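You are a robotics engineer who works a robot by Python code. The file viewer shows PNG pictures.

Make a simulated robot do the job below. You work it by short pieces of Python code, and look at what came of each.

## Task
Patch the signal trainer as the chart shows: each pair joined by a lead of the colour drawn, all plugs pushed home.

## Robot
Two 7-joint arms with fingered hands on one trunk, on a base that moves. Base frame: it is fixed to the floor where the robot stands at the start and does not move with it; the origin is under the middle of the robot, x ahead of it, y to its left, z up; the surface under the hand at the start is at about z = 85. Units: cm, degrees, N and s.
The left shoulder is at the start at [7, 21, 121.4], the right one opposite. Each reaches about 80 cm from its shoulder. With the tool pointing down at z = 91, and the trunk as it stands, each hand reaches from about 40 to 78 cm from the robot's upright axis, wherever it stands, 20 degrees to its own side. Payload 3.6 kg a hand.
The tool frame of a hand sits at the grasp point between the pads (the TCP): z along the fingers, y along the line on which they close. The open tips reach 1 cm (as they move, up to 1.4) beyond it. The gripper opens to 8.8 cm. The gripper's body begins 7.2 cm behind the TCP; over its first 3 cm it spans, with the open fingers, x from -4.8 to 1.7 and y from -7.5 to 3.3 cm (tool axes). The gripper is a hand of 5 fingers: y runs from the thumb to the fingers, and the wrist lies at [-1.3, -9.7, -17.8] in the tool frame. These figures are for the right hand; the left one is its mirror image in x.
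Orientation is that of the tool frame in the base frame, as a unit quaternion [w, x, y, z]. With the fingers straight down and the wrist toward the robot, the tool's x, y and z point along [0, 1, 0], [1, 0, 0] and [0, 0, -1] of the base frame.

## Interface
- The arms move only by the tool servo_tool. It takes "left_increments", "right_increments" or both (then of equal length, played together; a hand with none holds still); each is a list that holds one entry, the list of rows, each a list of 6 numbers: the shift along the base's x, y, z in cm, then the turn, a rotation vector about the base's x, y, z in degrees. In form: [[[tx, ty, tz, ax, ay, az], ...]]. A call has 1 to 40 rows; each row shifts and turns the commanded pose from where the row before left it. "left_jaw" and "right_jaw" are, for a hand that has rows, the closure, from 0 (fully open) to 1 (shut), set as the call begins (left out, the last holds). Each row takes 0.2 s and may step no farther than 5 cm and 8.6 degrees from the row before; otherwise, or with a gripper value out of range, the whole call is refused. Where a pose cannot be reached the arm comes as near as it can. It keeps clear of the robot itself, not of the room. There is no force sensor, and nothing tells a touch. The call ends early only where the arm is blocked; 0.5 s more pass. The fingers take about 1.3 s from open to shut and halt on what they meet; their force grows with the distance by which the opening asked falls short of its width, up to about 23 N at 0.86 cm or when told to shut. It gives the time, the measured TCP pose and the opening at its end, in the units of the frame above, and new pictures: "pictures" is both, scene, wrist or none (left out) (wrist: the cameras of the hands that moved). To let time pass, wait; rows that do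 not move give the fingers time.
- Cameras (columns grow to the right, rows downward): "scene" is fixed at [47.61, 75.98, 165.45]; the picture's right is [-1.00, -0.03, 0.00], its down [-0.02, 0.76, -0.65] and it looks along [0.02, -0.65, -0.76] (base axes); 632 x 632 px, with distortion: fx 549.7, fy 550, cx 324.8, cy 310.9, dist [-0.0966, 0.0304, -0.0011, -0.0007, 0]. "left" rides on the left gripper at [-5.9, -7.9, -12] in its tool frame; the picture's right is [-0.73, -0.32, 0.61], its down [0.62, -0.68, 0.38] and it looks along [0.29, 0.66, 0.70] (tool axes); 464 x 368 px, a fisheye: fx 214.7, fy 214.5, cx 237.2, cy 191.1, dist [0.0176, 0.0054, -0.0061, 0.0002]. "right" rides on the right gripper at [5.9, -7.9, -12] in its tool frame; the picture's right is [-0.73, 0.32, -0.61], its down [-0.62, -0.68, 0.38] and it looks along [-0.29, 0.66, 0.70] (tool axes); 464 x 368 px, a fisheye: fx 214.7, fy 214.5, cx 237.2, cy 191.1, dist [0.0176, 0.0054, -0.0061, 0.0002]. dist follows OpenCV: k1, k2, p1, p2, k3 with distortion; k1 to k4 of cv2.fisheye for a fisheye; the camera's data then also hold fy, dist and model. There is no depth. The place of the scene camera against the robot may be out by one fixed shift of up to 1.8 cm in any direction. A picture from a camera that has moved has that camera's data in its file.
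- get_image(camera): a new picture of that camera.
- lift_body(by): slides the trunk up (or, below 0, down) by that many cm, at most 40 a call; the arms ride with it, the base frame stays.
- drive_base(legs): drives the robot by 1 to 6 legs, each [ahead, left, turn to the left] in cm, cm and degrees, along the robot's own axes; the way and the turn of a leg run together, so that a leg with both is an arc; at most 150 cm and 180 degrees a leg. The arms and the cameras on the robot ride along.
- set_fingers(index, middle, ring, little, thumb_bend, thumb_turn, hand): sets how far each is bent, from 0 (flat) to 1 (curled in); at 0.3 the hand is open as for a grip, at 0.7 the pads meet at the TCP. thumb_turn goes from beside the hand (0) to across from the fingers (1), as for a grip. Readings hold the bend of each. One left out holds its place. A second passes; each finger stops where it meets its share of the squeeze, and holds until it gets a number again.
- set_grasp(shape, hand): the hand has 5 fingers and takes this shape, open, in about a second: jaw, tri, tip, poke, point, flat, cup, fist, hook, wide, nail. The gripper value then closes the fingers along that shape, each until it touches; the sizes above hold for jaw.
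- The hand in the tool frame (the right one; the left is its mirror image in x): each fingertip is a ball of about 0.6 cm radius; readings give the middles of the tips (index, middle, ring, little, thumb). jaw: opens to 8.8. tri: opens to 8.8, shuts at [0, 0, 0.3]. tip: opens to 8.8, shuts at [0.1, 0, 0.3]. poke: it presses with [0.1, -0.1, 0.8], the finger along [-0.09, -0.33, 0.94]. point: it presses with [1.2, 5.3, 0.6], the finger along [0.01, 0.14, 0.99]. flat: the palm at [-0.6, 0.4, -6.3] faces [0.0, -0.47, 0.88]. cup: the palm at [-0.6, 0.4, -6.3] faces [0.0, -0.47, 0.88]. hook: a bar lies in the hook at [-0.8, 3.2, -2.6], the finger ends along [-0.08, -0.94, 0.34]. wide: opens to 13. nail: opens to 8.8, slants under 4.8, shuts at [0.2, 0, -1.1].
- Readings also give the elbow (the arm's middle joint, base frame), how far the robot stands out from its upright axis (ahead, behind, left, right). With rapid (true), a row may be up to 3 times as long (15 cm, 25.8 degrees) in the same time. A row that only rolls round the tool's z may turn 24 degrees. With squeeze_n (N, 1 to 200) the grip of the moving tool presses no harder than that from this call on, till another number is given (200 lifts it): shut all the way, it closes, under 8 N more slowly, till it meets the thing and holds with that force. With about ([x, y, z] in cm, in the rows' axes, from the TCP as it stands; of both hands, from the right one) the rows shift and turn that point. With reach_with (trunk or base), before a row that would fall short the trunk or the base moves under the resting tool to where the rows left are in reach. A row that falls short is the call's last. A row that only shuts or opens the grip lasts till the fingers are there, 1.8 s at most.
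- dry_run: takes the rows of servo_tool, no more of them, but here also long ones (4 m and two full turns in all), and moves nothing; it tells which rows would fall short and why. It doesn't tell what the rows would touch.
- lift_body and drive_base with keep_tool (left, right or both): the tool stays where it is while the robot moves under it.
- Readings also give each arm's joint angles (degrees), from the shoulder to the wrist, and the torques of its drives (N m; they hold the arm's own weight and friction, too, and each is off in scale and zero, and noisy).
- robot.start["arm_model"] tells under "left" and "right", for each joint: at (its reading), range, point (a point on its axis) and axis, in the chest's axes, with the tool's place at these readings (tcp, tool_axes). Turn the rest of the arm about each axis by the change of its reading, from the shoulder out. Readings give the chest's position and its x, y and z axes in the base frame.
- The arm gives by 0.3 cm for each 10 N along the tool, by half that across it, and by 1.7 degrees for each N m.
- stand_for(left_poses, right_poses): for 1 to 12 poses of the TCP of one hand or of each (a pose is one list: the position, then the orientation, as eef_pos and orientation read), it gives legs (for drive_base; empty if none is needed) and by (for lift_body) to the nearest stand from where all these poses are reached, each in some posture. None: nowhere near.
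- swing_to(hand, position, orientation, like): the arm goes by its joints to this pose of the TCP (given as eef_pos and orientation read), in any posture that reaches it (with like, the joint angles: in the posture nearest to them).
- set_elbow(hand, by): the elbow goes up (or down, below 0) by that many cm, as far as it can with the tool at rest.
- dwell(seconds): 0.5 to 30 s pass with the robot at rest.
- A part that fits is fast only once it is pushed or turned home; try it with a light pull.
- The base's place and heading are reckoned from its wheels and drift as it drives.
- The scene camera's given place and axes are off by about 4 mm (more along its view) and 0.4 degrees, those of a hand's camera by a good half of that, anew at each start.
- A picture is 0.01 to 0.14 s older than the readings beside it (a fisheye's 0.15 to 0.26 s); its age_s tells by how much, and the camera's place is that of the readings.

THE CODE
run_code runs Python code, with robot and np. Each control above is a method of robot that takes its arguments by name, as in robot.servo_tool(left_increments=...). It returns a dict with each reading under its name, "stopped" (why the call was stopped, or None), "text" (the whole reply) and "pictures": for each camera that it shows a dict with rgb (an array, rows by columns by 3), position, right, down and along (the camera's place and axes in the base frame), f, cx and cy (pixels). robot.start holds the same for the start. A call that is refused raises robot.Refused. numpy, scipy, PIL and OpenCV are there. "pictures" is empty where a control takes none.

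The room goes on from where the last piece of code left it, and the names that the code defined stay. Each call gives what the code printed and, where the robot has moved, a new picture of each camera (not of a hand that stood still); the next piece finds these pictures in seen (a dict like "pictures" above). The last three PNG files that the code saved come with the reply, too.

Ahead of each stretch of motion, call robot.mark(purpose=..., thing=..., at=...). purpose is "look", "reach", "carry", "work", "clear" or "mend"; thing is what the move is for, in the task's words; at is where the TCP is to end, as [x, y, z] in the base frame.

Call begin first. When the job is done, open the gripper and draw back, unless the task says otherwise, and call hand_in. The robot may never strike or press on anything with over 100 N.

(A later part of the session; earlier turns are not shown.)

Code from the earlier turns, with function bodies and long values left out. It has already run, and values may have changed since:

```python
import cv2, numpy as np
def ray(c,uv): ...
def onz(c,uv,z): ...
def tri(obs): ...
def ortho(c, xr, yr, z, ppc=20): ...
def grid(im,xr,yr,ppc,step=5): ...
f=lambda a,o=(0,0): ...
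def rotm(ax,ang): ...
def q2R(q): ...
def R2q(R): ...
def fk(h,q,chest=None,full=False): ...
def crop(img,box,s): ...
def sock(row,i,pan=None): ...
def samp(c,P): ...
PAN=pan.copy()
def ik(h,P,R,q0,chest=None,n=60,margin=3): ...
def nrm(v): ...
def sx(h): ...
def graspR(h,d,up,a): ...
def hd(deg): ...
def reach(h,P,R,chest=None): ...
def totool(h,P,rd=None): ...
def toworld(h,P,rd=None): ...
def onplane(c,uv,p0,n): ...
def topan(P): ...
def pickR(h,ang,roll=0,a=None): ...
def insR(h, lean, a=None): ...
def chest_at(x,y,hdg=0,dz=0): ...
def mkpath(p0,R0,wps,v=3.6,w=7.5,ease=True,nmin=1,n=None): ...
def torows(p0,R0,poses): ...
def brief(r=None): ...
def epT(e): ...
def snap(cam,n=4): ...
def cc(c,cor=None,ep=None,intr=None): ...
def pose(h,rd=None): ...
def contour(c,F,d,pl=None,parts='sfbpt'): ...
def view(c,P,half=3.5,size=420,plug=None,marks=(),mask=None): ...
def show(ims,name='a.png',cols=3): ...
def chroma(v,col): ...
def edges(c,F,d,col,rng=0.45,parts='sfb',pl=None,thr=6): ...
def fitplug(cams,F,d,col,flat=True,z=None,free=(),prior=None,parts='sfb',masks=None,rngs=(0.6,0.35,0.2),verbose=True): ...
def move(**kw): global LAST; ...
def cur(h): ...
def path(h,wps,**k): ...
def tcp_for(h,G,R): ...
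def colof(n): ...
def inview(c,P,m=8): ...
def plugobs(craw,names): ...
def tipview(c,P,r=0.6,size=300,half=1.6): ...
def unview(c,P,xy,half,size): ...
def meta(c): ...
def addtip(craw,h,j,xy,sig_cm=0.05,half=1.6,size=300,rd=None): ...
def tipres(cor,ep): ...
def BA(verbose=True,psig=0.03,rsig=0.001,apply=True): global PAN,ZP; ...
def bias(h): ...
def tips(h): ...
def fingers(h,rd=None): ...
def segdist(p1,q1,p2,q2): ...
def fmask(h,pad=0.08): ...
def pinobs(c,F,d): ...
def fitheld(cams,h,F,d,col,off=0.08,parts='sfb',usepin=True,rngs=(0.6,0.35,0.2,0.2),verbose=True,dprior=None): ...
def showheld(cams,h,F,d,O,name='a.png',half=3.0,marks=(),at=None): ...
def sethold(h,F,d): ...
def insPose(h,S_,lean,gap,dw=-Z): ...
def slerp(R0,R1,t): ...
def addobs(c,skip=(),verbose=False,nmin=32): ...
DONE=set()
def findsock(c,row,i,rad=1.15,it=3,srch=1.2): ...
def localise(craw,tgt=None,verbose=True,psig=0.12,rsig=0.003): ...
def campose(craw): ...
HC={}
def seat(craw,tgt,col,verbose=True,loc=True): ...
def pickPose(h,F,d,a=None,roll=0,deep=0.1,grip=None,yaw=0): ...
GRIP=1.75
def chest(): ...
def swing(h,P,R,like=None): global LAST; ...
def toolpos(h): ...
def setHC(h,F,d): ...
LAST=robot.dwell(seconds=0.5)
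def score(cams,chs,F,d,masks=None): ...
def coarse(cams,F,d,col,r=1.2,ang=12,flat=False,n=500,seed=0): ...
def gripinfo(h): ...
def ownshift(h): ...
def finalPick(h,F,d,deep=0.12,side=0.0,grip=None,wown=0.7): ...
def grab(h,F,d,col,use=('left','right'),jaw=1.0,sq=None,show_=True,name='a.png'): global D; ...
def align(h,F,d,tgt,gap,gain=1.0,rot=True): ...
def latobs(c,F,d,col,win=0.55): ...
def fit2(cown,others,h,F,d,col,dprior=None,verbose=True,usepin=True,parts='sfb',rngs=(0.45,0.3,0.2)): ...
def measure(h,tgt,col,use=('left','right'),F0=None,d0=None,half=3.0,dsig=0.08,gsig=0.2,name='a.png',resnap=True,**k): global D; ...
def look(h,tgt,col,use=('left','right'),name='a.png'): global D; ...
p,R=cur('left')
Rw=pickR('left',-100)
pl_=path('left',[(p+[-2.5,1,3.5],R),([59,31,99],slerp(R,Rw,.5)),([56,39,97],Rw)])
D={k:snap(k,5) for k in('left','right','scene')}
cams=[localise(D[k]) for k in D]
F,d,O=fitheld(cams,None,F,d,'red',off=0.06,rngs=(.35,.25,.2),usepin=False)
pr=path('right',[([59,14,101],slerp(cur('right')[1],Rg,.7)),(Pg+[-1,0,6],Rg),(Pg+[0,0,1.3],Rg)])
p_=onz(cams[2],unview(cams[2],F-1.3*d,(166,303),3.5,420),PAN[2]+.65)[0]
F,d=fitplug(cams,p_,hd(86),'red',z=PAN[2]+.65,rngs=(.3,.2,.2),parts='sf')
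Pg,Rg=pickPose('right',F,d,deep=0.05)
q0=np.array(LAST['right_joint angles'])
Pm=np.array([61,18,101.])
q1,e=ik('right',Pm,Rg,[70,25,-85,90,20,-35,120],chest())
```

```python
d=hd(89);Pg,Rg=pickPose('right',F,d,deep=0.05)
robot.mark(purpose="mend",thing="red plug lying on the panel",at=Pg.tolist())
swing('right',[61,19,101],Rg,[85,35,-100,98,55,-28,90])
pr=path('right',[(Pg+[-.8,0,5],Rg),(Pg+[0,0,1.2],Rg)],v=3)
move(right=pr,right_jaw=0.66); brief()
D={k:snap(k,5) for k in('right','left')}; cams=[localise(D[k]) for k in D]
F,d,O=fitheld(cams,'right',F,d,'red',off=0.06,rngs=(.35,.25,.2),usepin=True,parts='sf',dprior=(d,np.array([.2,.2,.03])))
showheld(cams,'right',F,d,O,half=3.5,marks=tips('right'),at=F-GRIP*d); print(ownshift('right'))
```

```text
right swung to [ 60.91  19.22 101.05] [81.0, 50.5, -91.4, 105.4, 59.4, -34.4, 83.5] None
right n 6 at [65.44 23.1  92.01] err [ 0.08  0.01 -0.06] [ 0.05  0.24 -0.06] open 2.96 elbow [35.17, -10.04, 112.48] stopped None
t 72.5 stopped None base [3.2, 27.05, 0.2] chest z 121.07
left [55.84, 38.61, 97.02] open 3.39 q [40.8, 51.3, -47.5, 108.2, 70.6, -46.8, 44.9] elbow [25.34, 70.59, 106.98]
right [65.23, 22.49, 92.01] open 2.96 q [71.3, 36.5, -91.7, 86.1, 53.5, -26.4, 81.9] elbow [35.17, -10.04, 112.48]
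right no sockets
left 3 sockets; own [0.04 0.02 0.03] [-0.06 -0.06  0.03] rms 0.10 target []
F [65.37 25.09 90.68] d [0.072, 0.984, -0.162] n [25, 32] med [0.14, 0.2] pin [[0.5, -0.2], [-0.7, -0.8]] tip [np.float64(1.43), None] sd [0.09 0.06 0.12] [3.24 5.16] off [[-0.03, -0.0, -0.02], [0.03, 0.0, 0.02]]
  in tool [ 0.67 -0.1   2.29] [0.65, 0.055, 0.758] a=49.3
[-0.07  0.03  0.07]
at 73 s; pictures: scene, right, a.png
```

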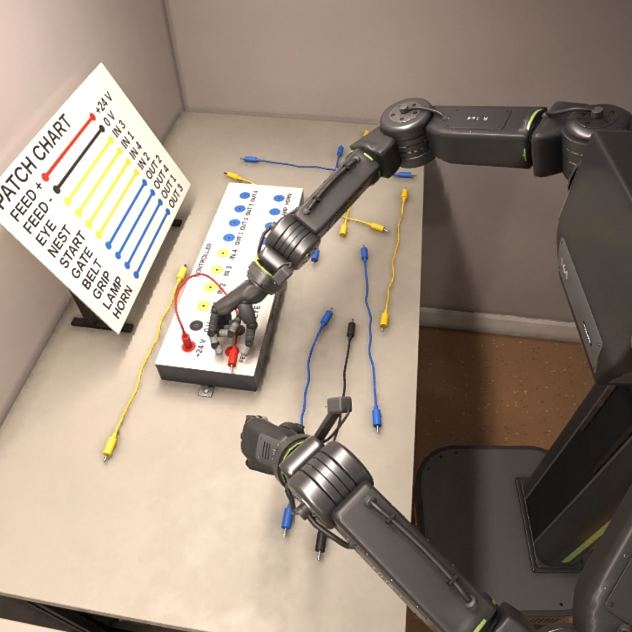

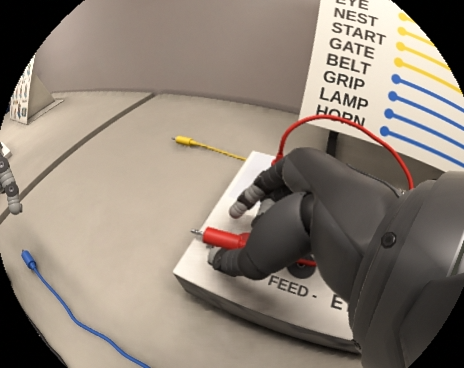

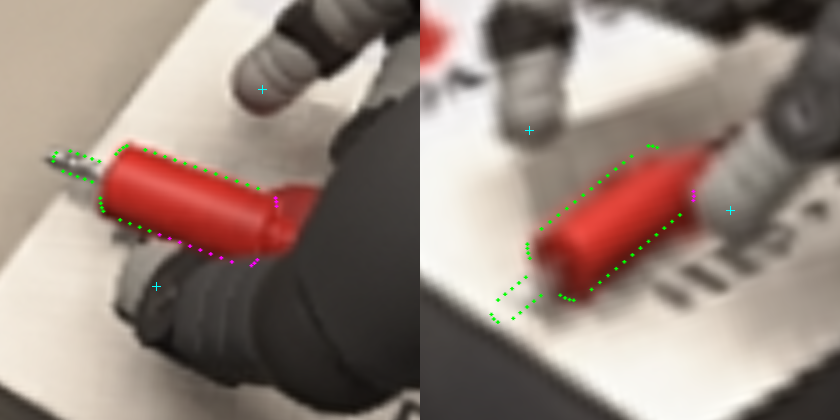

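```python
D['scene']=snap('scene'); cs=localise(D['scene'])
F1,d1=fitplug([cams[0]],F,hd(90),'red',z=PAN[2]+.65,rngs=(.3,.2,.2),masks=fmask('right'))
F2,d2=fitplug([cs],F1,d1,'red',z=PAN[2]+.65,rngs=(.3,.2,.2),parts='sf')
showheld([cams[0],cs],'right',F1,d1,np.zeros((2,3)),half=3.5,marks=tips('right'),at=F-GRIP*d)
```

```text
scene 11 sockets; own [ 0.03  0.02 -0.02] [ 0.   -0.02  0.03] rms 0.03 target []
F [65.32 25.14 90.72] d [-0.002, 1.0, -0.0] hdg 90.1 {} n [24] med px [0.15] sd [0.02 0.02 0.  ] [0.83 0.17]
F [65.33 25.16 90.72] d [0.007, 1.0, 0.0] hdg 89.6 {} n [30] med px [0.13] sd [0.03 0.05 0.  ] [1.34 0.17]
at 73 s; pictures: a.png
```

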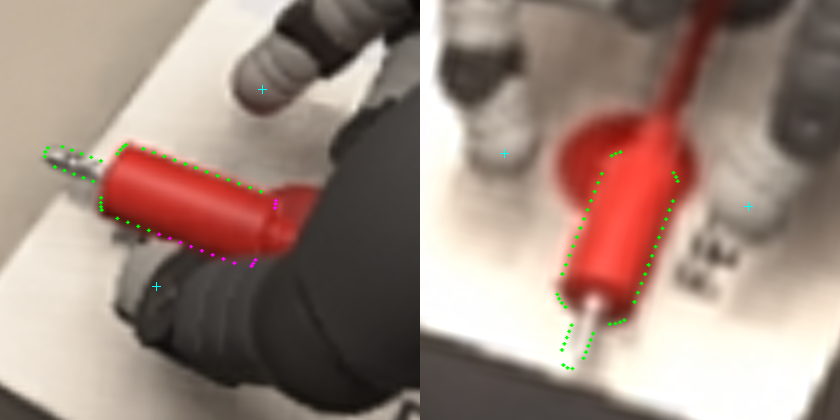

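```python
F,d=F1,d1
P1,R1=finalPick('right',F,d,0.08,0.0)
move(right=path('right',[(P1,R1)],v=0.6),right_jaw=0.72); print(tips('right'),F-GRIP*d)
F,d=grab('right',F,d,'red',use=('right','left','scene'),sq=7)
```

```text
right n 4 at [65.46 23.11 90.98] err [ 0.12 -0.04  0.14] [ 0.05  0.24 -0.06] open 2.38 elbow [35.2, -9.65, 111.78] stopped None
[[67.21 23.28 90.69]
 [63.61 23.25 90.79]] [65.32 23.39 90.72]
right n 1 at [65.44 23.1  91.  ] err [ 0.1  -0.05  0.16] [ 0.05  0.24 -0.06] open 0.53 elbow [35.2, -9.65, 111.78] stopped None
F [65.36 25.2  90.79] d [-0.025, 1.0, -0.004] n [27, 29, 27] med [0.19, 0.19, 0.15] pin [[0.2, -0.2], [-1.0, -0.4], [-0.5, -0.9]] tip [np.float64(1.45), np.float64(2.05), np.float64(1.45)] sd [0.07 0.05 0.09] [1.39 2.18] off [[0.02, -0.03, 0.01], [0.01, -0.01, 0.02], [-0.05, 0.04, -0.04]]
  in tool [ 1.47 -0.12  1.51] [0.762, -0.043, 0.646] a=40.2
  grip: tips [[0.15, 0.97, 0.52], [0.0, -1.26, 0.32]] along 1.81 past axis -0.09 opening 0.53
at 75 s; pictures: scene, right, a.png
```

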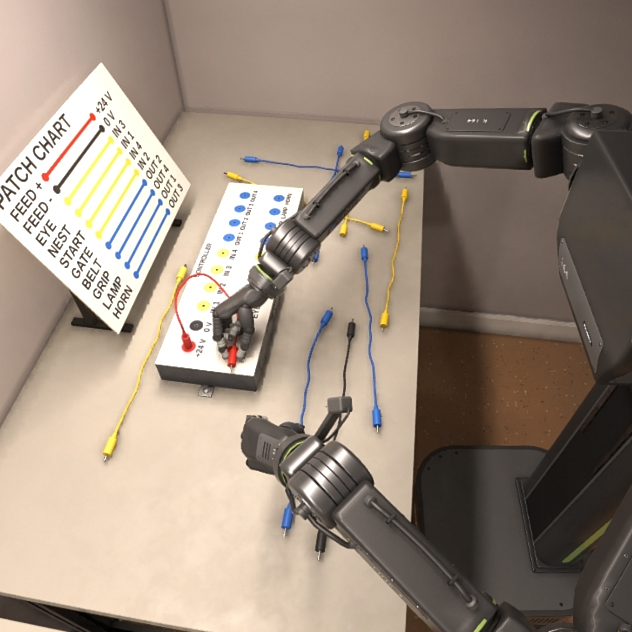

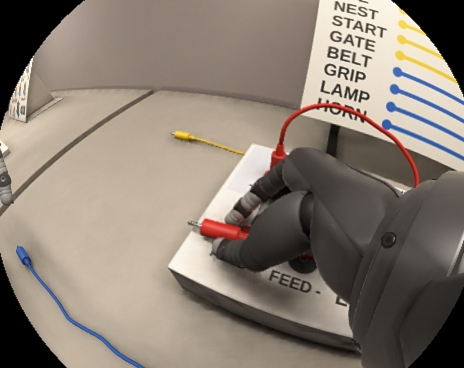

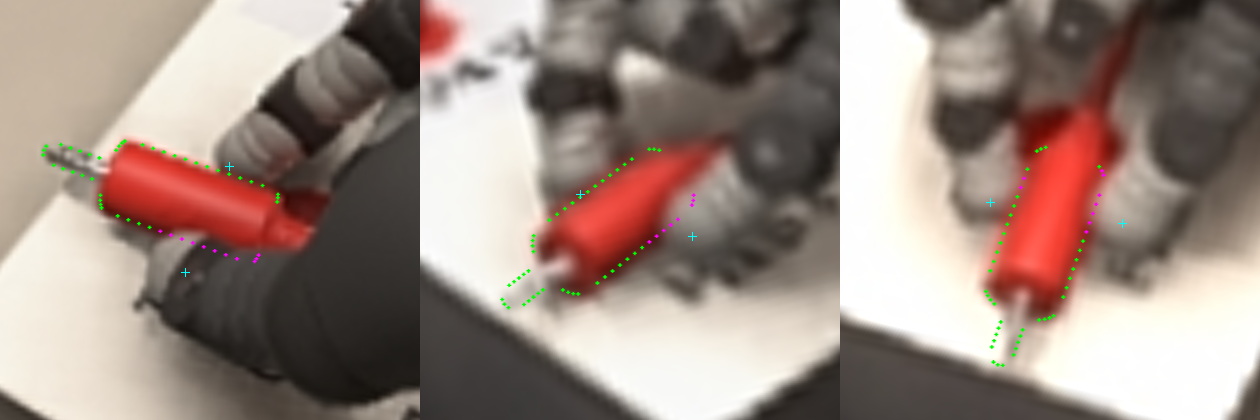

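```python
robot.mark(purpose="carry",thing="red plug to FEED +",at=(sock(0,0)+[0,0,2]).tolist())
p,R=cur('right'); Ph,Rh=insPose('right',sock(0,0),185,1.0)
move(right=path('right',[(p+[0,0,1.5],R),(p+[0,0,4],slerp(R,Rh,.15))],v=1.6))
D={k:snap(k,4) for k in('right','left','scene')}; cams=[localise(D[k],verbose=False) for k in D]
p,R=campose(D['right']);Ft,dt=HC['right']
F,d,O=fitheld(cams,'right',p+R@Ft,R@dt,'red',off=0.06,rngs=(.35,.25,.2)); setHC('right',F,d); gripinfo('right')
showheld(cams,'right',F,d,O,half=3.5,marks=tips('right'),at=F-GRIP*d)
```

```text
right n 5 at [65.4  23.21 94.62] err [ 0.06  0.06 -0.22] [ 0.27  0.09 -0.09] open 0.68 elbow [35.85, -10.54, 115.28] stopped None
F [64.89 25.15 93.97] d [-0.215, 0.968, -0.133] n [25, 29, 22] med [0.15, 0.16, 0.24] pin [[-0.5, -0.2], [-0.0, 0.2], [-0.1, -0.1]] tip [np.float64(1.42), np.float64(1.31), None] sd [0.06 0.06 0.12] [0.9  1.28] off [[-0.04, -0.02, -0.03], [0.04, -0.01, 0.08], [-0.0, 0.28, -0.02]]
  in tool [ 1.44 -0.26  1.51] [0.801, -0.058, 0.596] a=36.6
  grip: tips [[0.06, 0.94, 0.41], [0.0, -1.26, 0.32]] along 1.87 past axis -0.06 opening 0.68
at 76 s; pictures: scene, right, a.png
```

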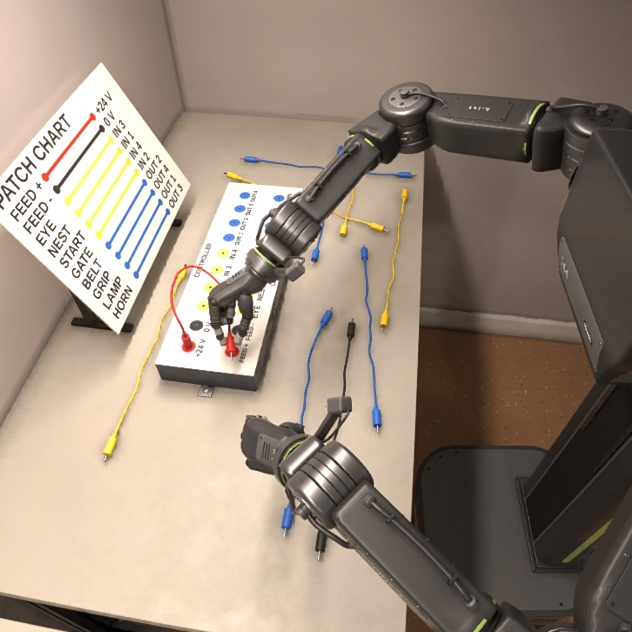

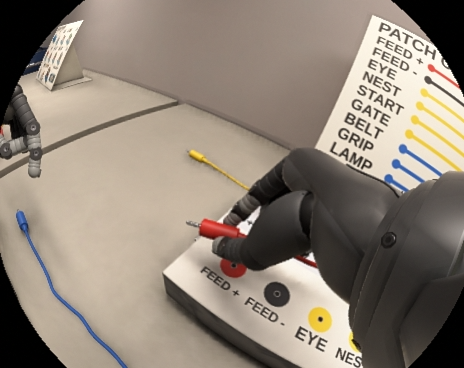

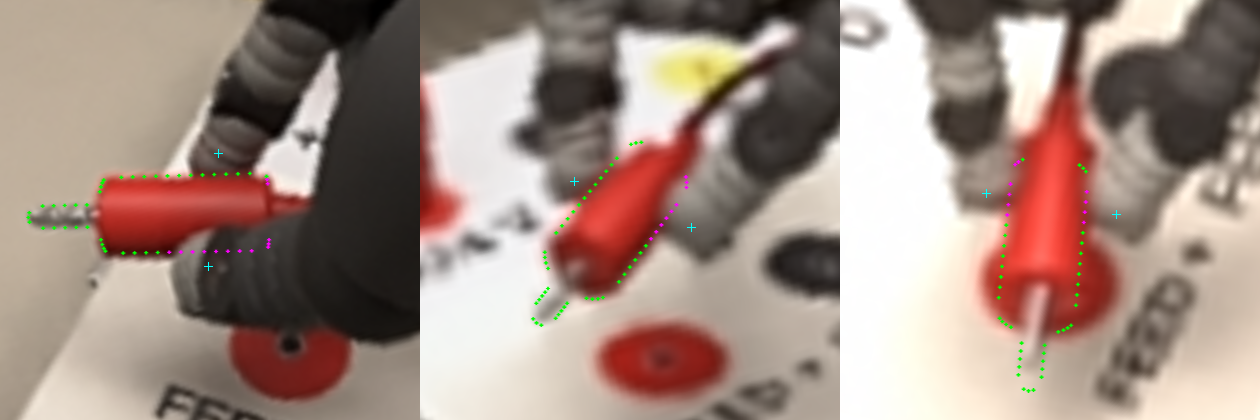

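```python
p,R=cur('right'); Ph,Rh=insPose('right',sock(0,0),185,1.0)
pr=path('right',[((p+Ph)/2+[0,0,1.3],slerp(R,Rh,.6)),(Ph+[0,0,.9],Rh),(Ph,Rh)],w=7)
move(right=pr); brief()
F,d=measure('right',(0,0),'red')
```

```text
right n 17 at [65.53 21.87 94.38] err [ 0.15 -0.15 -0.16] [-0.05  0.02 -0.05] open 0.68 elbow [35.97, -10.67, 117.99] stopped None
t 80.1 stopped None base [3.2, 27.05, 0.2] chest z 121.36
left [55.85, 38.6, 97.02] open 3.39 q [40.7, 51.2, -47.5, 108.2, 70.5, -46.7, 44.8] elbow [25.7, 70.26, 106.59]
right [65.32, 21.26, 94.38] open 0.68 q [85.3, 37.9, -112.1, 95.4, 4.2, -11.8, 21.4] elbow [35.97, -10.67, 117.99]
  own n 24 med 0.28 sd [0.02 0.01 0.03] [0.74 1.04]
    right p0.3:+0.00 p0.5:+0.03 p0.6:-0.03 p0.8:+0.01 p0.9:-0.01 p1.1:+0.02 p1.2:+0.00
    left b-0.7:+0.03 b-0.5:-0.02 b-0.3:+0.01 b-0.1:-0.02 p0.6:+0.00 p0.7:+0.01 p0.9:+0.00 p1.0:-0.01 p1.2:+0.00
  cam-tool [ 1.5  -0.16  1.46] [0.816, -0.015, 0.577] | TIP-SOCKET [0.03 0.06 1.01] face 2.41 tilt [-1.3   2.44]
  grip: tips [[0.06, 0.94, 0.41], [0.0, -1.26, 0.32]] along 1.83 past axis -0.05 opening 0.68
at 80 s; pictures: scene, right, a.png
```

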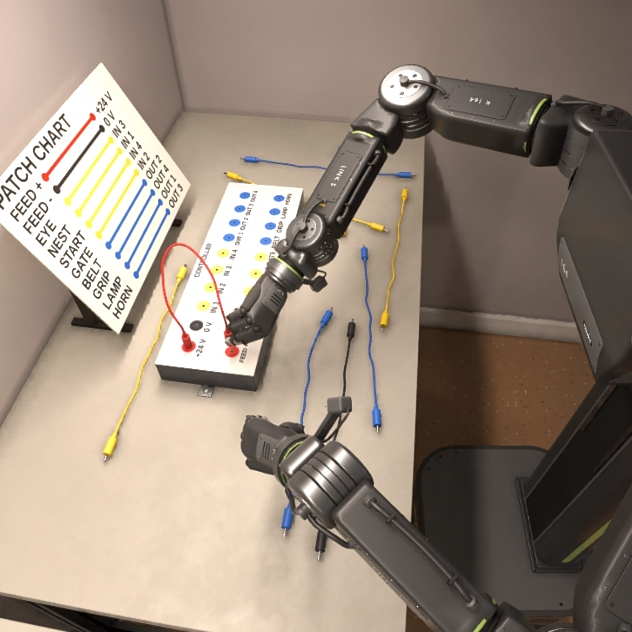

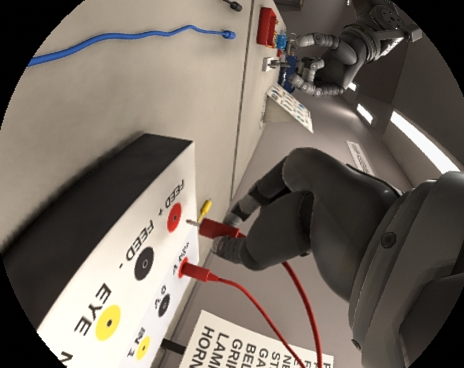

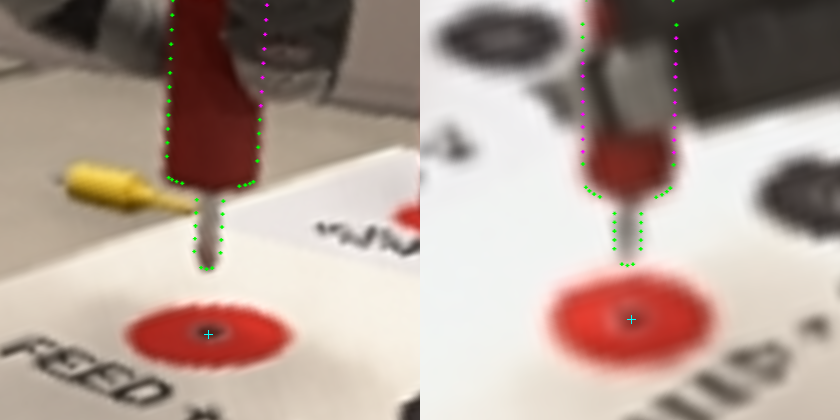

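```python
move(right=path('right',[align('right',F,d,(0,0),0.25,0.6)],v=0.4))
F,d=measure('right',(0,0),'red',dsig=0.015,gsig=0.03)
```

```text
right n 4 at [65.51 21.99 93.76] err [ 0.21 -0.06 -0.02] [ 0.25  0.16 -0.02] open 0.68 elbow [36.06, -10.58, 117.71] stopped None
  own n 24 med 0.12 sd [0.01 0.01 0.02] [0.41 0.51]
    right p0.3:+0.01 p0.5:+0.01 p0.6:+0.00 p0.8:+0.01 p0.9:+0.01 p1.1:+0.01 p1.2:-0.01
    left b-0.5:+0.01 b-0.3:+0.03 b-0.1:-0.01 p0.6:+0.00 p0.8:-0.00 p0.9:-0.01 p1.1:+0.01 p1.2:-0.02
  cam-tool [ 1.52 -0.16  1.47] [0.819, -0.012, 0.574] | TIP-SOCKET [-0.03  0.05  0.32] face 1.72 tilt [-0.97  1.47]
  grip: tips [[0.06, 0.94, 0.41], [0.0, -1.26, 0.32]] along 1.86 past axis -0.05 opening 0.68
at 81 s; pictures: scene, right, a.png
```

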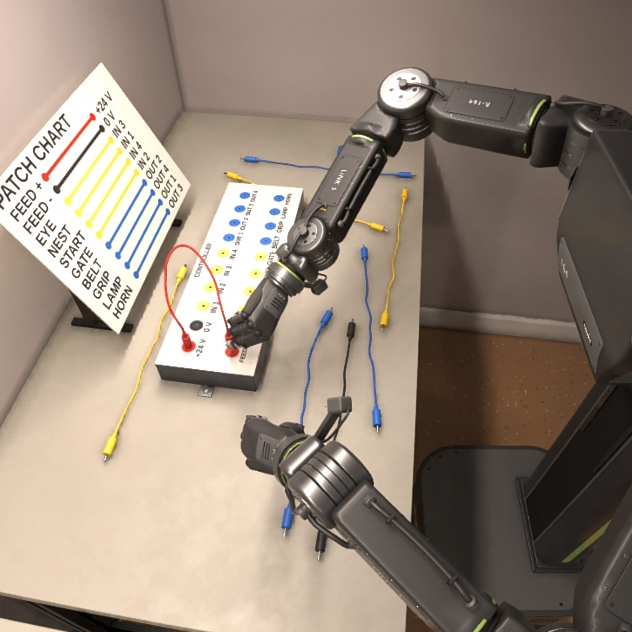

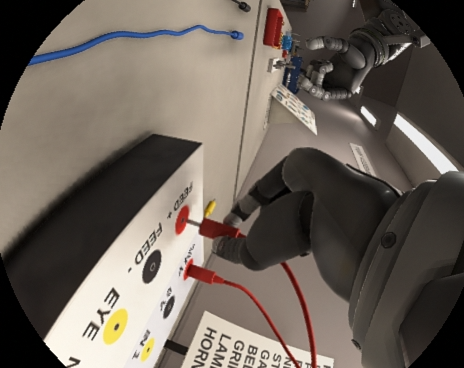

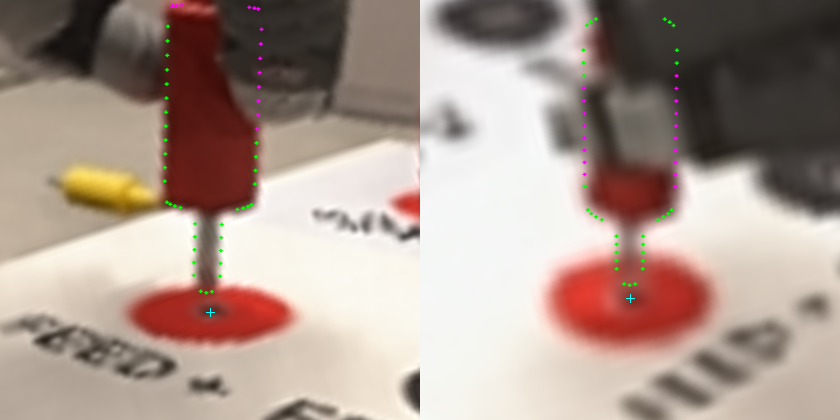

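```python
robot.mark(purpose="work",thing="push red plug home in FEED +",at=(cur('right')[0]-[0,0,1.7]).tolist())
print(LAST['right_joint torques'][:4])
move(right=path('right',[align('right',F,d,(0,0),-0.75,rot=False)],v=0.4))
look('right',(0,0),'red')
```

```text
[9.97, -0.39, 5.41, 0.47]
right n 5 at [65.47 21.93 92.77] err [ 0.14 -0.07  0.06] [ 0.25  0.16 -0.02] open 0.83 elbow [36.11, -10.58, 116.29] stopped None
seat right [(-0.52, 1.12, 38), (-0.44, 1.08, 42), (0.44, -0.26, 1), (0.52, -0.22, 1)]
tips [[0.1, 0.71, 0.33], [0.02, -1.05, 0.23]] torques [9.56, -0.11, 4.46, 0.58] cam tool [-0.3  -0.04  2.71]
at 83 s; pictures: scene, right, a.png
```

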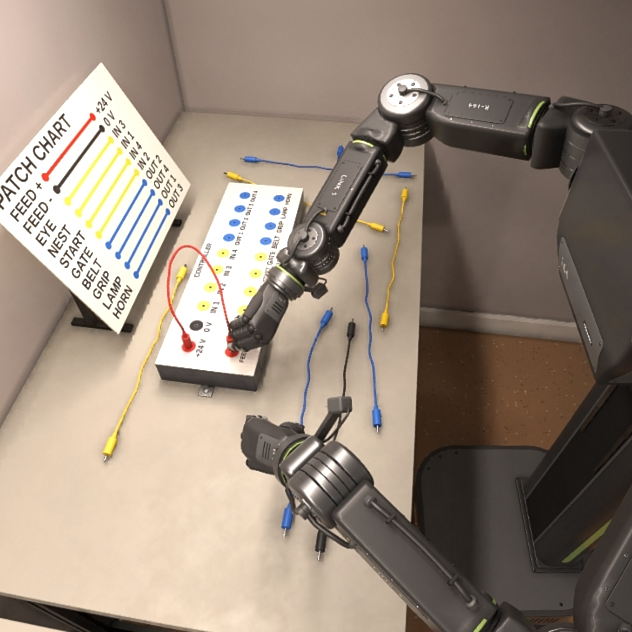

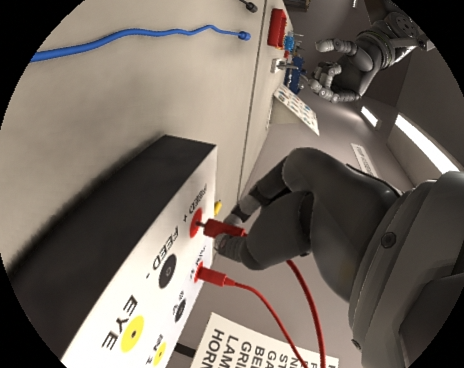

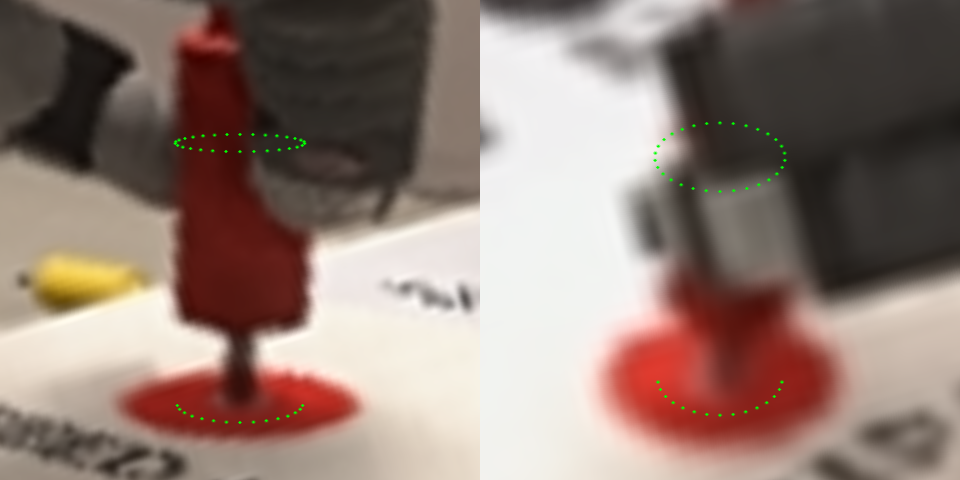

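```python
p,R=cur('right'); fw=-hd(185)
move(right=[(p,R)]*2+mkpath(p,R,[(p+0.05*fw-[0,0,1.3],R)],v=0.4),right_jaw=1.0,squeeze_n=200)
look('right',(0,0),'red')
```

```text
right n 7 at [65.35 22.08 92.02] err [-0.03  0.08  0.61] [ 0.16 -0.46 -0.09] open 0.4 elbow [35.83, -10.4, 115.43] stopped None
seat right [(-0.52, 0.76, 16), (-0.44, 0.22, 6), (0.44, -0.44, 4), (0.52, -0.44, 4)]
tips [[0.07, 0.56, 0.29], [-0.39, -0.71, 0.08]] torques [3.64, 1.43, -0.76, 0.49] cam tool [-0.35  0.21  1.96]
at 85 s; pictures: scene, right, a.png
```

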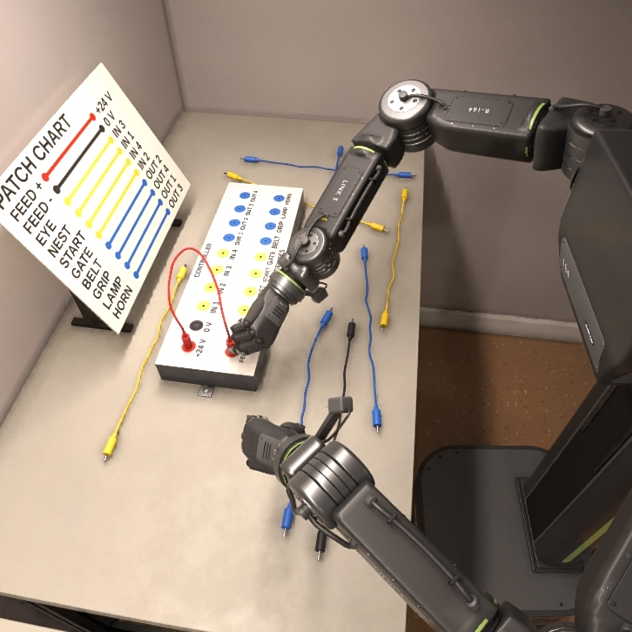

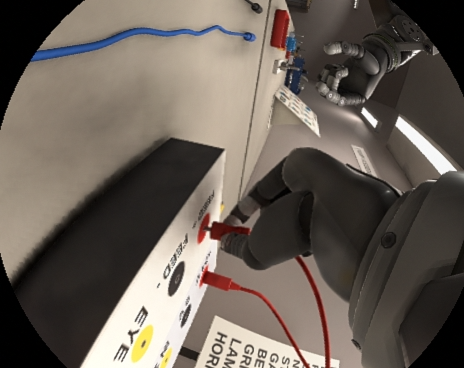

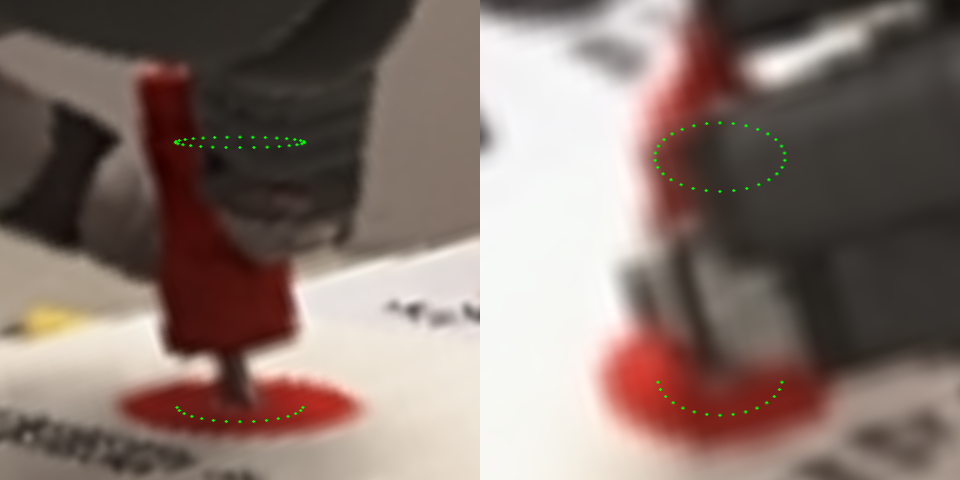

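```python
p,R=cur('right')
move(right=mkpath(p,R,[(p+[0.08,-0.35,0.0],R)],v=0.2))
look('right',(0,0),'red')
```

```text
right n 4 at [65.45 21.77 91.77] err [-0.01  0.12  0.36] [ 0.1  -0.2   0.02] open 0.38 elbow [35.8, -10.36, 115.73] stopped None
seat right [(-0.52, 0.36, 47), (-0.44, 0.38, 47), (0.44, 0.34, 1), (0.52, 0.3, 1)]
tips [[0.15, 0.72, 0.28], [0.1, -0.72, 0.08]] torques [6.28, 1.36, 0.61, 0.19] cam tool [-0.25 -0.07  1.71]
at 86 s; pictures: scene, right, a.png
```

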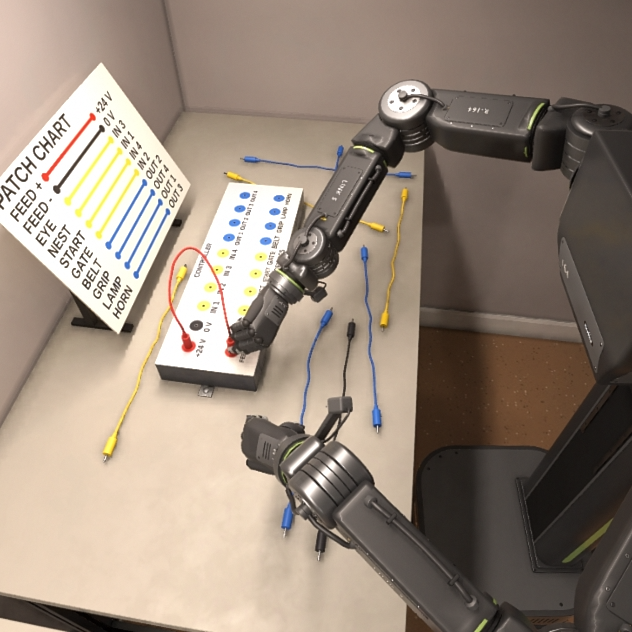

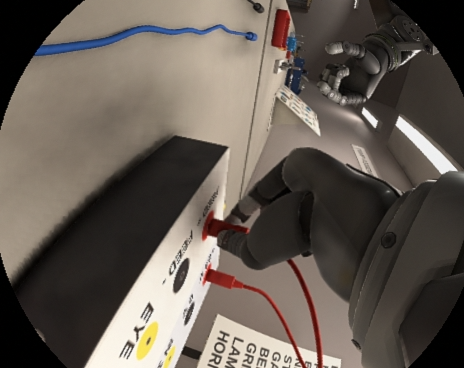

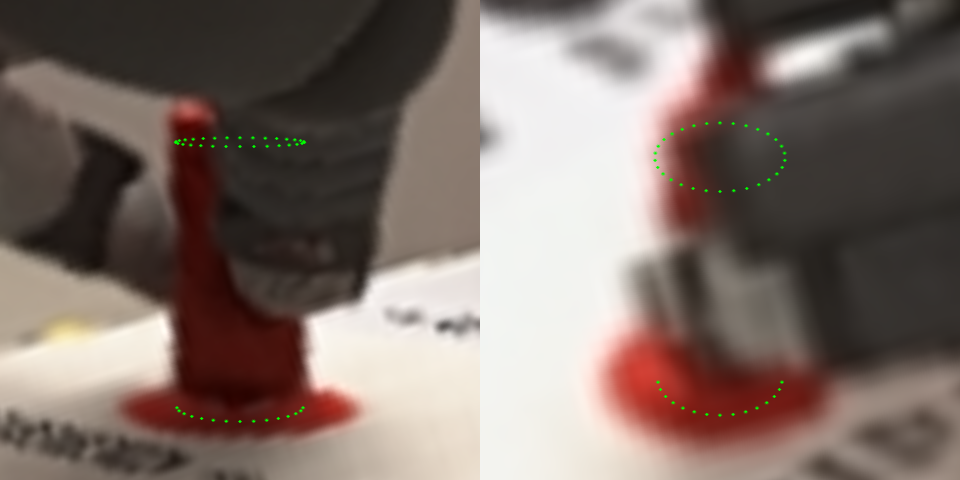

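```python
p,R=cur('right')
move(right=mkpath(p,R,[(p+[0.05,-0.1,-0.55],R)],v=0.25))
look('right',(0,0),'red')
```

```text
right n 4 at [65.5  21.81 91.47] err [-0.01  0.26  0.61] [ 0.   -0.36 -0.03] open 0.39 elbow [35.5, -10.56, 115.17] stopped None
seat right [(-0.52, 0.18, 47), (-0.44, 0.16, 43), (0.44, 0.6, 0), (0.52, 0.04, 0)]
tips [[0.15, 0.72, 0.28], [-0.04, -0.71, 0.2]] torques [3.31, 3.96, -0.62, -0.38] cam tool [-0.24 -0.13  1.48]
at 87 s; pictures: scene, a.png
```

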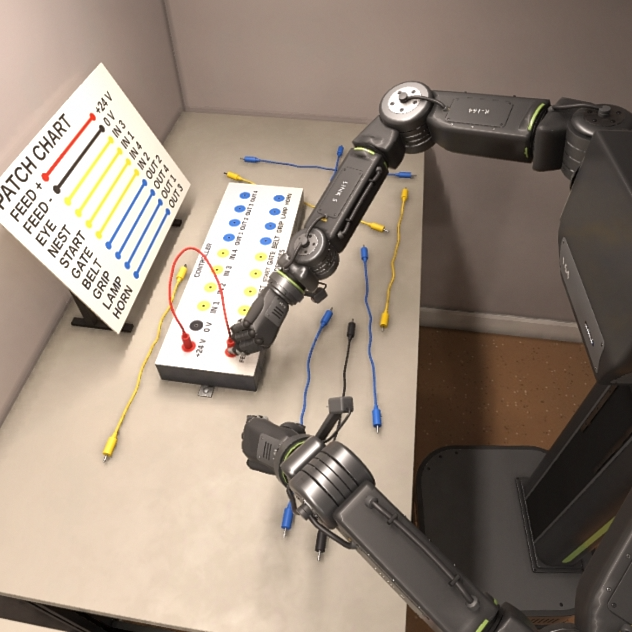

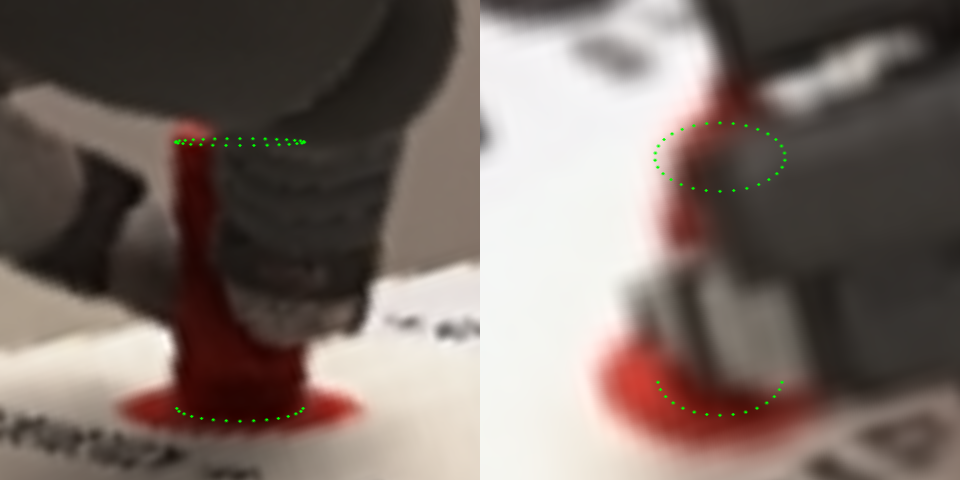

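```python
def pullrelease(h,tgt,col,use=('left','right'),jaw=0.64):
    p,R=cur(h); e=bias(h)
    robot.mark(purpose="work",thing="light pull on the %s plug"%col,at=(p+[0,0,.8]).tolist())
    q=p+[e[0]*.5,e[1]*.7,0.95]
    move(**{h:mkpath(p,R,[(q,R)],v=0.5),h+'_jaw':1.0},squeeze_n=6); print(' pull torques',LAST[h+'_joint torques'][:4])
    robot.mark(purpose="clear",thing="%s plug"%col,at=q.tolist())
    move(**{h:[(q,R)],h+'_jaw':jaw})
    look(h,tgt,col,use)
pullrelease('right',(0,0),'red'); DONE.add((0,0))
```

```text
right n 4 at [65.55 21.9  91.66] err [ 0.04  0.17 -0.15] [-0.11  0.05 -0.08] open 0.65 elbow [36.0, -10.56, 115.87] stopped None
 pull torques [11.93, 1.06, 5.61, 0.15]
right n 1 at [65.41 21.75 91.91] err [-0.1   0.02  0.1 ] [-0.05 -0.1  -0.18] open 3.37 elbow [35.81, -10.43, 115.87] stopped None
seat right [(-0.52, 0.16, 34), (-0.44, 0.18, 41), (0.44, 0.44, 34), (0.52, 0.14, 28)]
tips [[-0.09, 2.19, 0.31], [0.09, -2.27, 0.19]] torques [10.34, 0.83, 5.04, 0.71] cam tool [-0.15 -0.14  1.78]
at 90 s; pictures: scene, right, a.png
```

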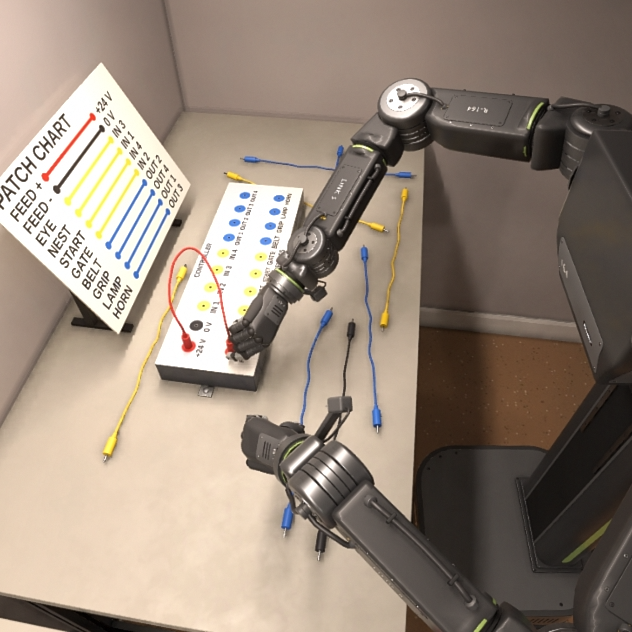

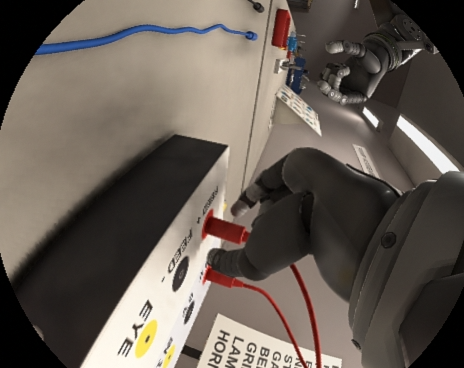

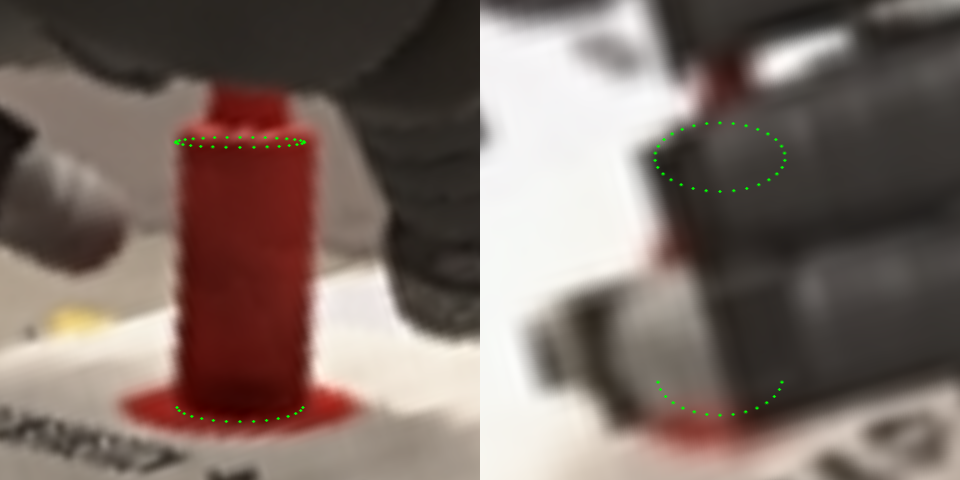

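```python
ZP=85.8
def retreat(h,to,Rto,up=99.5):
    p,R=cur(h); back=-R[:,2]*[1,1,0]; back=nrm(back)
    a=p+2.5*back+[0,0,2.5]; b=p+6*back; b[2]=up; b[:2]+=0.25*(np.array(to)[:2]-b[:2])
    return path(h,[(a,R),(b,slerp(R,Rto,.3)),(np.array(to,float),Rto)])
def delay(h,ps,n): return [cur(h)]*max(0,n)+ps
Rwr=slerp(insR('right',185),pickR('right',95),.5)
pr=retreat('right',[58,-1,98],Rwr)
F,d=np.array([45.28,11.94,ZP]),hd(-96.4)
Pg,Rg=pickPose('left',F,d,deep=0.08)
pl_=path('left',[(Pg+[1,4,7],Rg),(Pg+[0,0,1.3],Rg)])
pl_=delay('left',pl_,len(pr)+2-len(pl_))
if move(right=pr,left=pl_+mkpath(*pl_[-1],[(Pg,Rg)]),dry=True):
    robot.mark(purpose="reach",thing="black lead's right plug",at=Pg.tolist())
    move(right=pr,left=pl_,left_jaw=0.66); brief()
def seeflat(h,F,d,col,z=None,others=('scene',),name='a.png'):
    global D
    z=ZP if z is None else z
    D={k:snap(k,5) for k in (h,)+tuple(others)}; cams=[localise(D[k],verbose=False) for k in D]
    F,d=coarse(cams[:1],np.r_[F[:2],z],d,col,r=.5,ang=6,flat=True,n=250)
    F,d=fitplug(cams[:1],F,d,col,z=z,rngs=(.3,.2,.2),masks=fmask(h))
    showheld(cams,h,F,d,np.zeros((len(cams),3)),name,half=3.5,marks=tips(h),at=F-GRIP*d)
    print('  ownshift',ownshift(h),'yaw off %.1f'%np.degrees(np.arcsin(d@pose(h)[1][:,1])))
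    return F,d
F,d=seeflat('left',F,d,'black',others=('right',))
```

```text
dry: 14 rows; every row is in reach
left n 13 at [45.55 13.86 87.32] err [-0.01 -0.02  0.1 ] [ 0.33 -0.12 -0.23] open 2.78 elbow [25.76, 53.32, 95.56] stopped None
right n 13 at [57.86 -1.1  97.99] err [-0.14 -0.1  -0.01] [0.15 0.09 0.07] open 3.37 elbow [23.71, -21.78, 125.54] stopped None
t 94.3 stopped None base [3.2, 27.05, 0.2] chest z 121.26
left [45.33, 13.27, 87.32] open 2.78 q [28.3, 15.1, -64.9, 107.7, 10.6, -56.8, 81.7] elbow [25.76, 53.32, 95.56]
right [57.63, -1.7, 97.99] open 3.37 q [119.1, 66.4, -145.9, 100.2, -8.6, 16.4, 90.0] elbow [23.71, -21.78, 125.54]
F [45.25 11.96 85.8 ] d [-0.124, -0.992, 0.0] hdg -97.2 {} n [21] med px [0.12] sd [0.02 0.02 0.  ] [0.9  0.17]
  ownshift [-0.06  0.04  0.08] yaw off -0.5
at 94 s; pictures: scene, right, left, a.png
```

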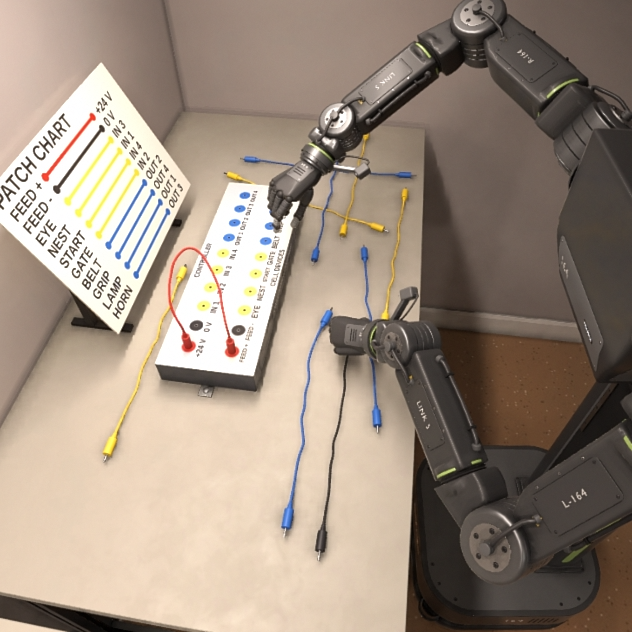

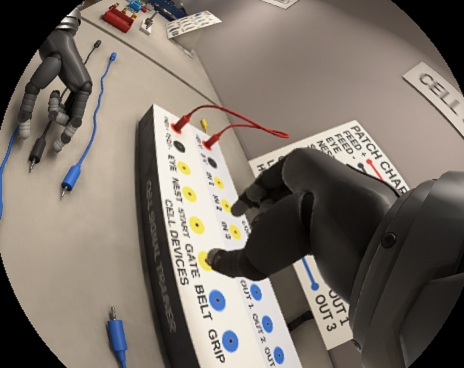

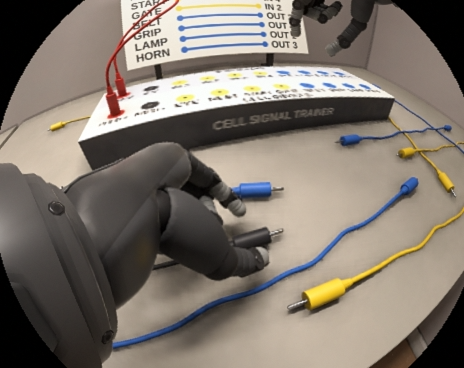

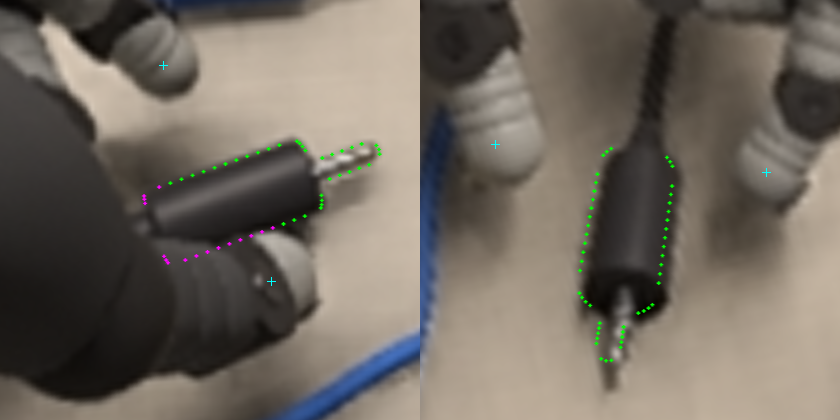

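```python
cams=[cc(D[k]) for k in D]
F,d=fitplug(cams,F,d,'black',rngs=(.3,.2,.2),masks=fmask('left'))
print(ownshift('left'),D['left']['own'][:3],D['right']['own'][:3])
P1,R1=finalPick('left',F,d,0.08,0.0)
move(left=path('left',[(P1,R1)],v=0.6),left_jaw=0.72); print(tips('left'),F-GRIP*d)
F,d=grab('left',F,d,'black',use=('left','right'),sq=7)
```

```text
F [45.32 11.91 85.67] d [-0.13, -0.991, 0.0] hdg -97.5 {} n [21, 38] med px [0.08, 0.13] sd [0.01 0.02 0.02] [0.54 0.17]
[-0.06  0.04  0.08] [ 0.04 -0.09  0.01] [-0.04  0.14 -0.1 ]
left n 5 at [45.75 13.95 86.06] err [0.07 0.13 0.43] [ 0.08 -0.01 -0.18] open 2.43 elbow [25.19, 53.18, 95.04] stopped None
[[47.52 13.54 85.83]
 [43.72 13.94 85.87]] [45.55 13.64 85.67]
left n 1 at [45.88 13.95 85.92] err [0.2  0.13 0.29] [ 0.06 -0.31 -0.07] open 0.62 elbow [25.36, 53.41, 94.83] stopped None
F [45.55 11.89 85.63] d [-0.139, -0.988, -0.061] n [22, 32] med [0.2, 0.16] pin [[0.2, -0.1], [0.1, -0.0]] tip [np.float64(1.47), np.float64(1.95)] sd [0.05 0.05 0.08] [0.49 1.07] off [[-0.02, -0.01, -0.01], [0.02, 0.01, 0.01]]
  in tool [-1.42 -0.09  1.56] [-0.726, -0.027, 0.687] a=43.4
  grip: tips [[-0.14, 1.24, 0.49], [-0.12, -1.09, 0.3]] along 1.71 past axis -0.14 opening 0.62
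at 97 s; pictures: scene, left, a.png
```

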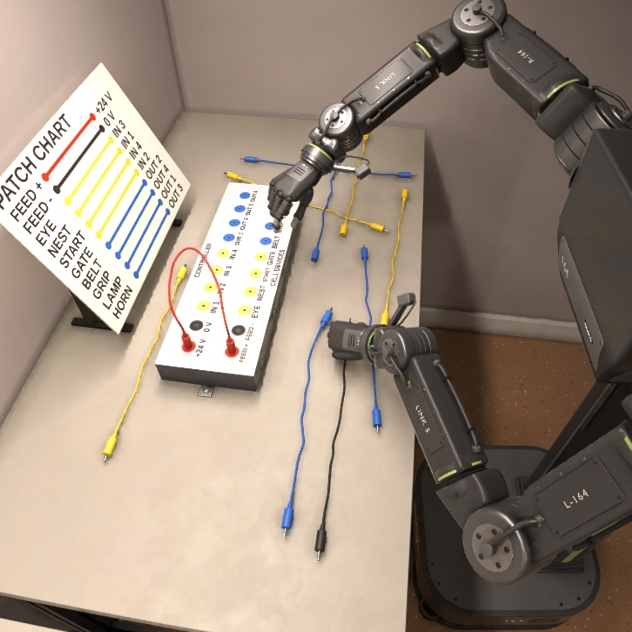

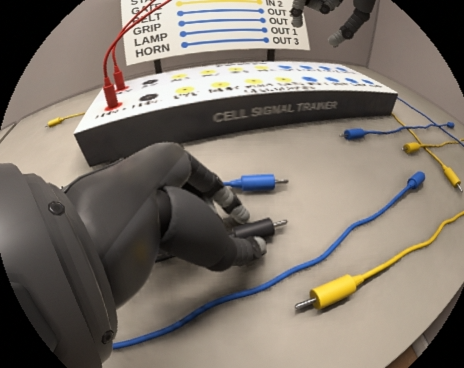

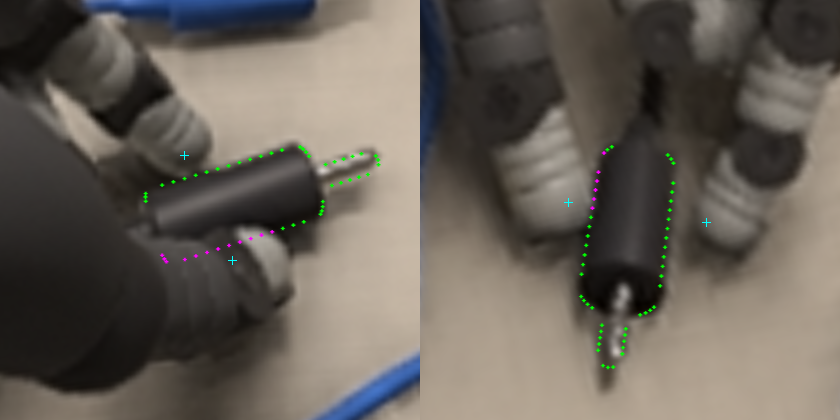

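```python
p,R=cur('left')
move(left=[(p+[0,0,.15],R),(p+[0,0,.28],R),(p+[0,0,.28],R),(p+[0,0,.28],R)],left_jaw=1.0,squeeze_n=7)
def seeheld(h,col,use=('left','right'),name='a.png'):
    global D
    D={k:snap(k,4) for k in [h]+[u for u in use if u!=h]}; cams=[localise(D[k],verbose=False) for k in D]
    p,R=campose(D[h]);Ft,dt=HC[h]
    F,d,O=fitheld(cams,h,p+R@Ft,R@dt,col,off=0.06,rngs=(.35,.25,.2),dprior=(R@dt,0.1),verbose=False); setHC(h,F,d); print('  F',F,'cam-tool',HC[h][0],HC[h][1].round(3).tolist()); gripinfo(h)
    showheld(cams,h,F,d,O,name,half=3.5,marks=tips(h),at=F-GRIP*d); return F,d
F,d=seeheld('left','black')
```

```text
left n 4 at [45.7  13.87 85.92] err [0.02 0.05 0.01] [ 0.16  0.12 -0.06] open 0.11 elbow [25.37, 53.23, 95.09] stopped None
  F [45.25 11.87 85.73] cam-tool [-1.3  -0.13  1.59] [-0.723, -0.206, 0.659]
  grip: tips [[-0.15, 1.07, 0.56], [-0.1, -0.99, 0.21]] along 1.68 past axis -0.13 opening 0.11
at 98 s; pictures: scene, left, a.png
```

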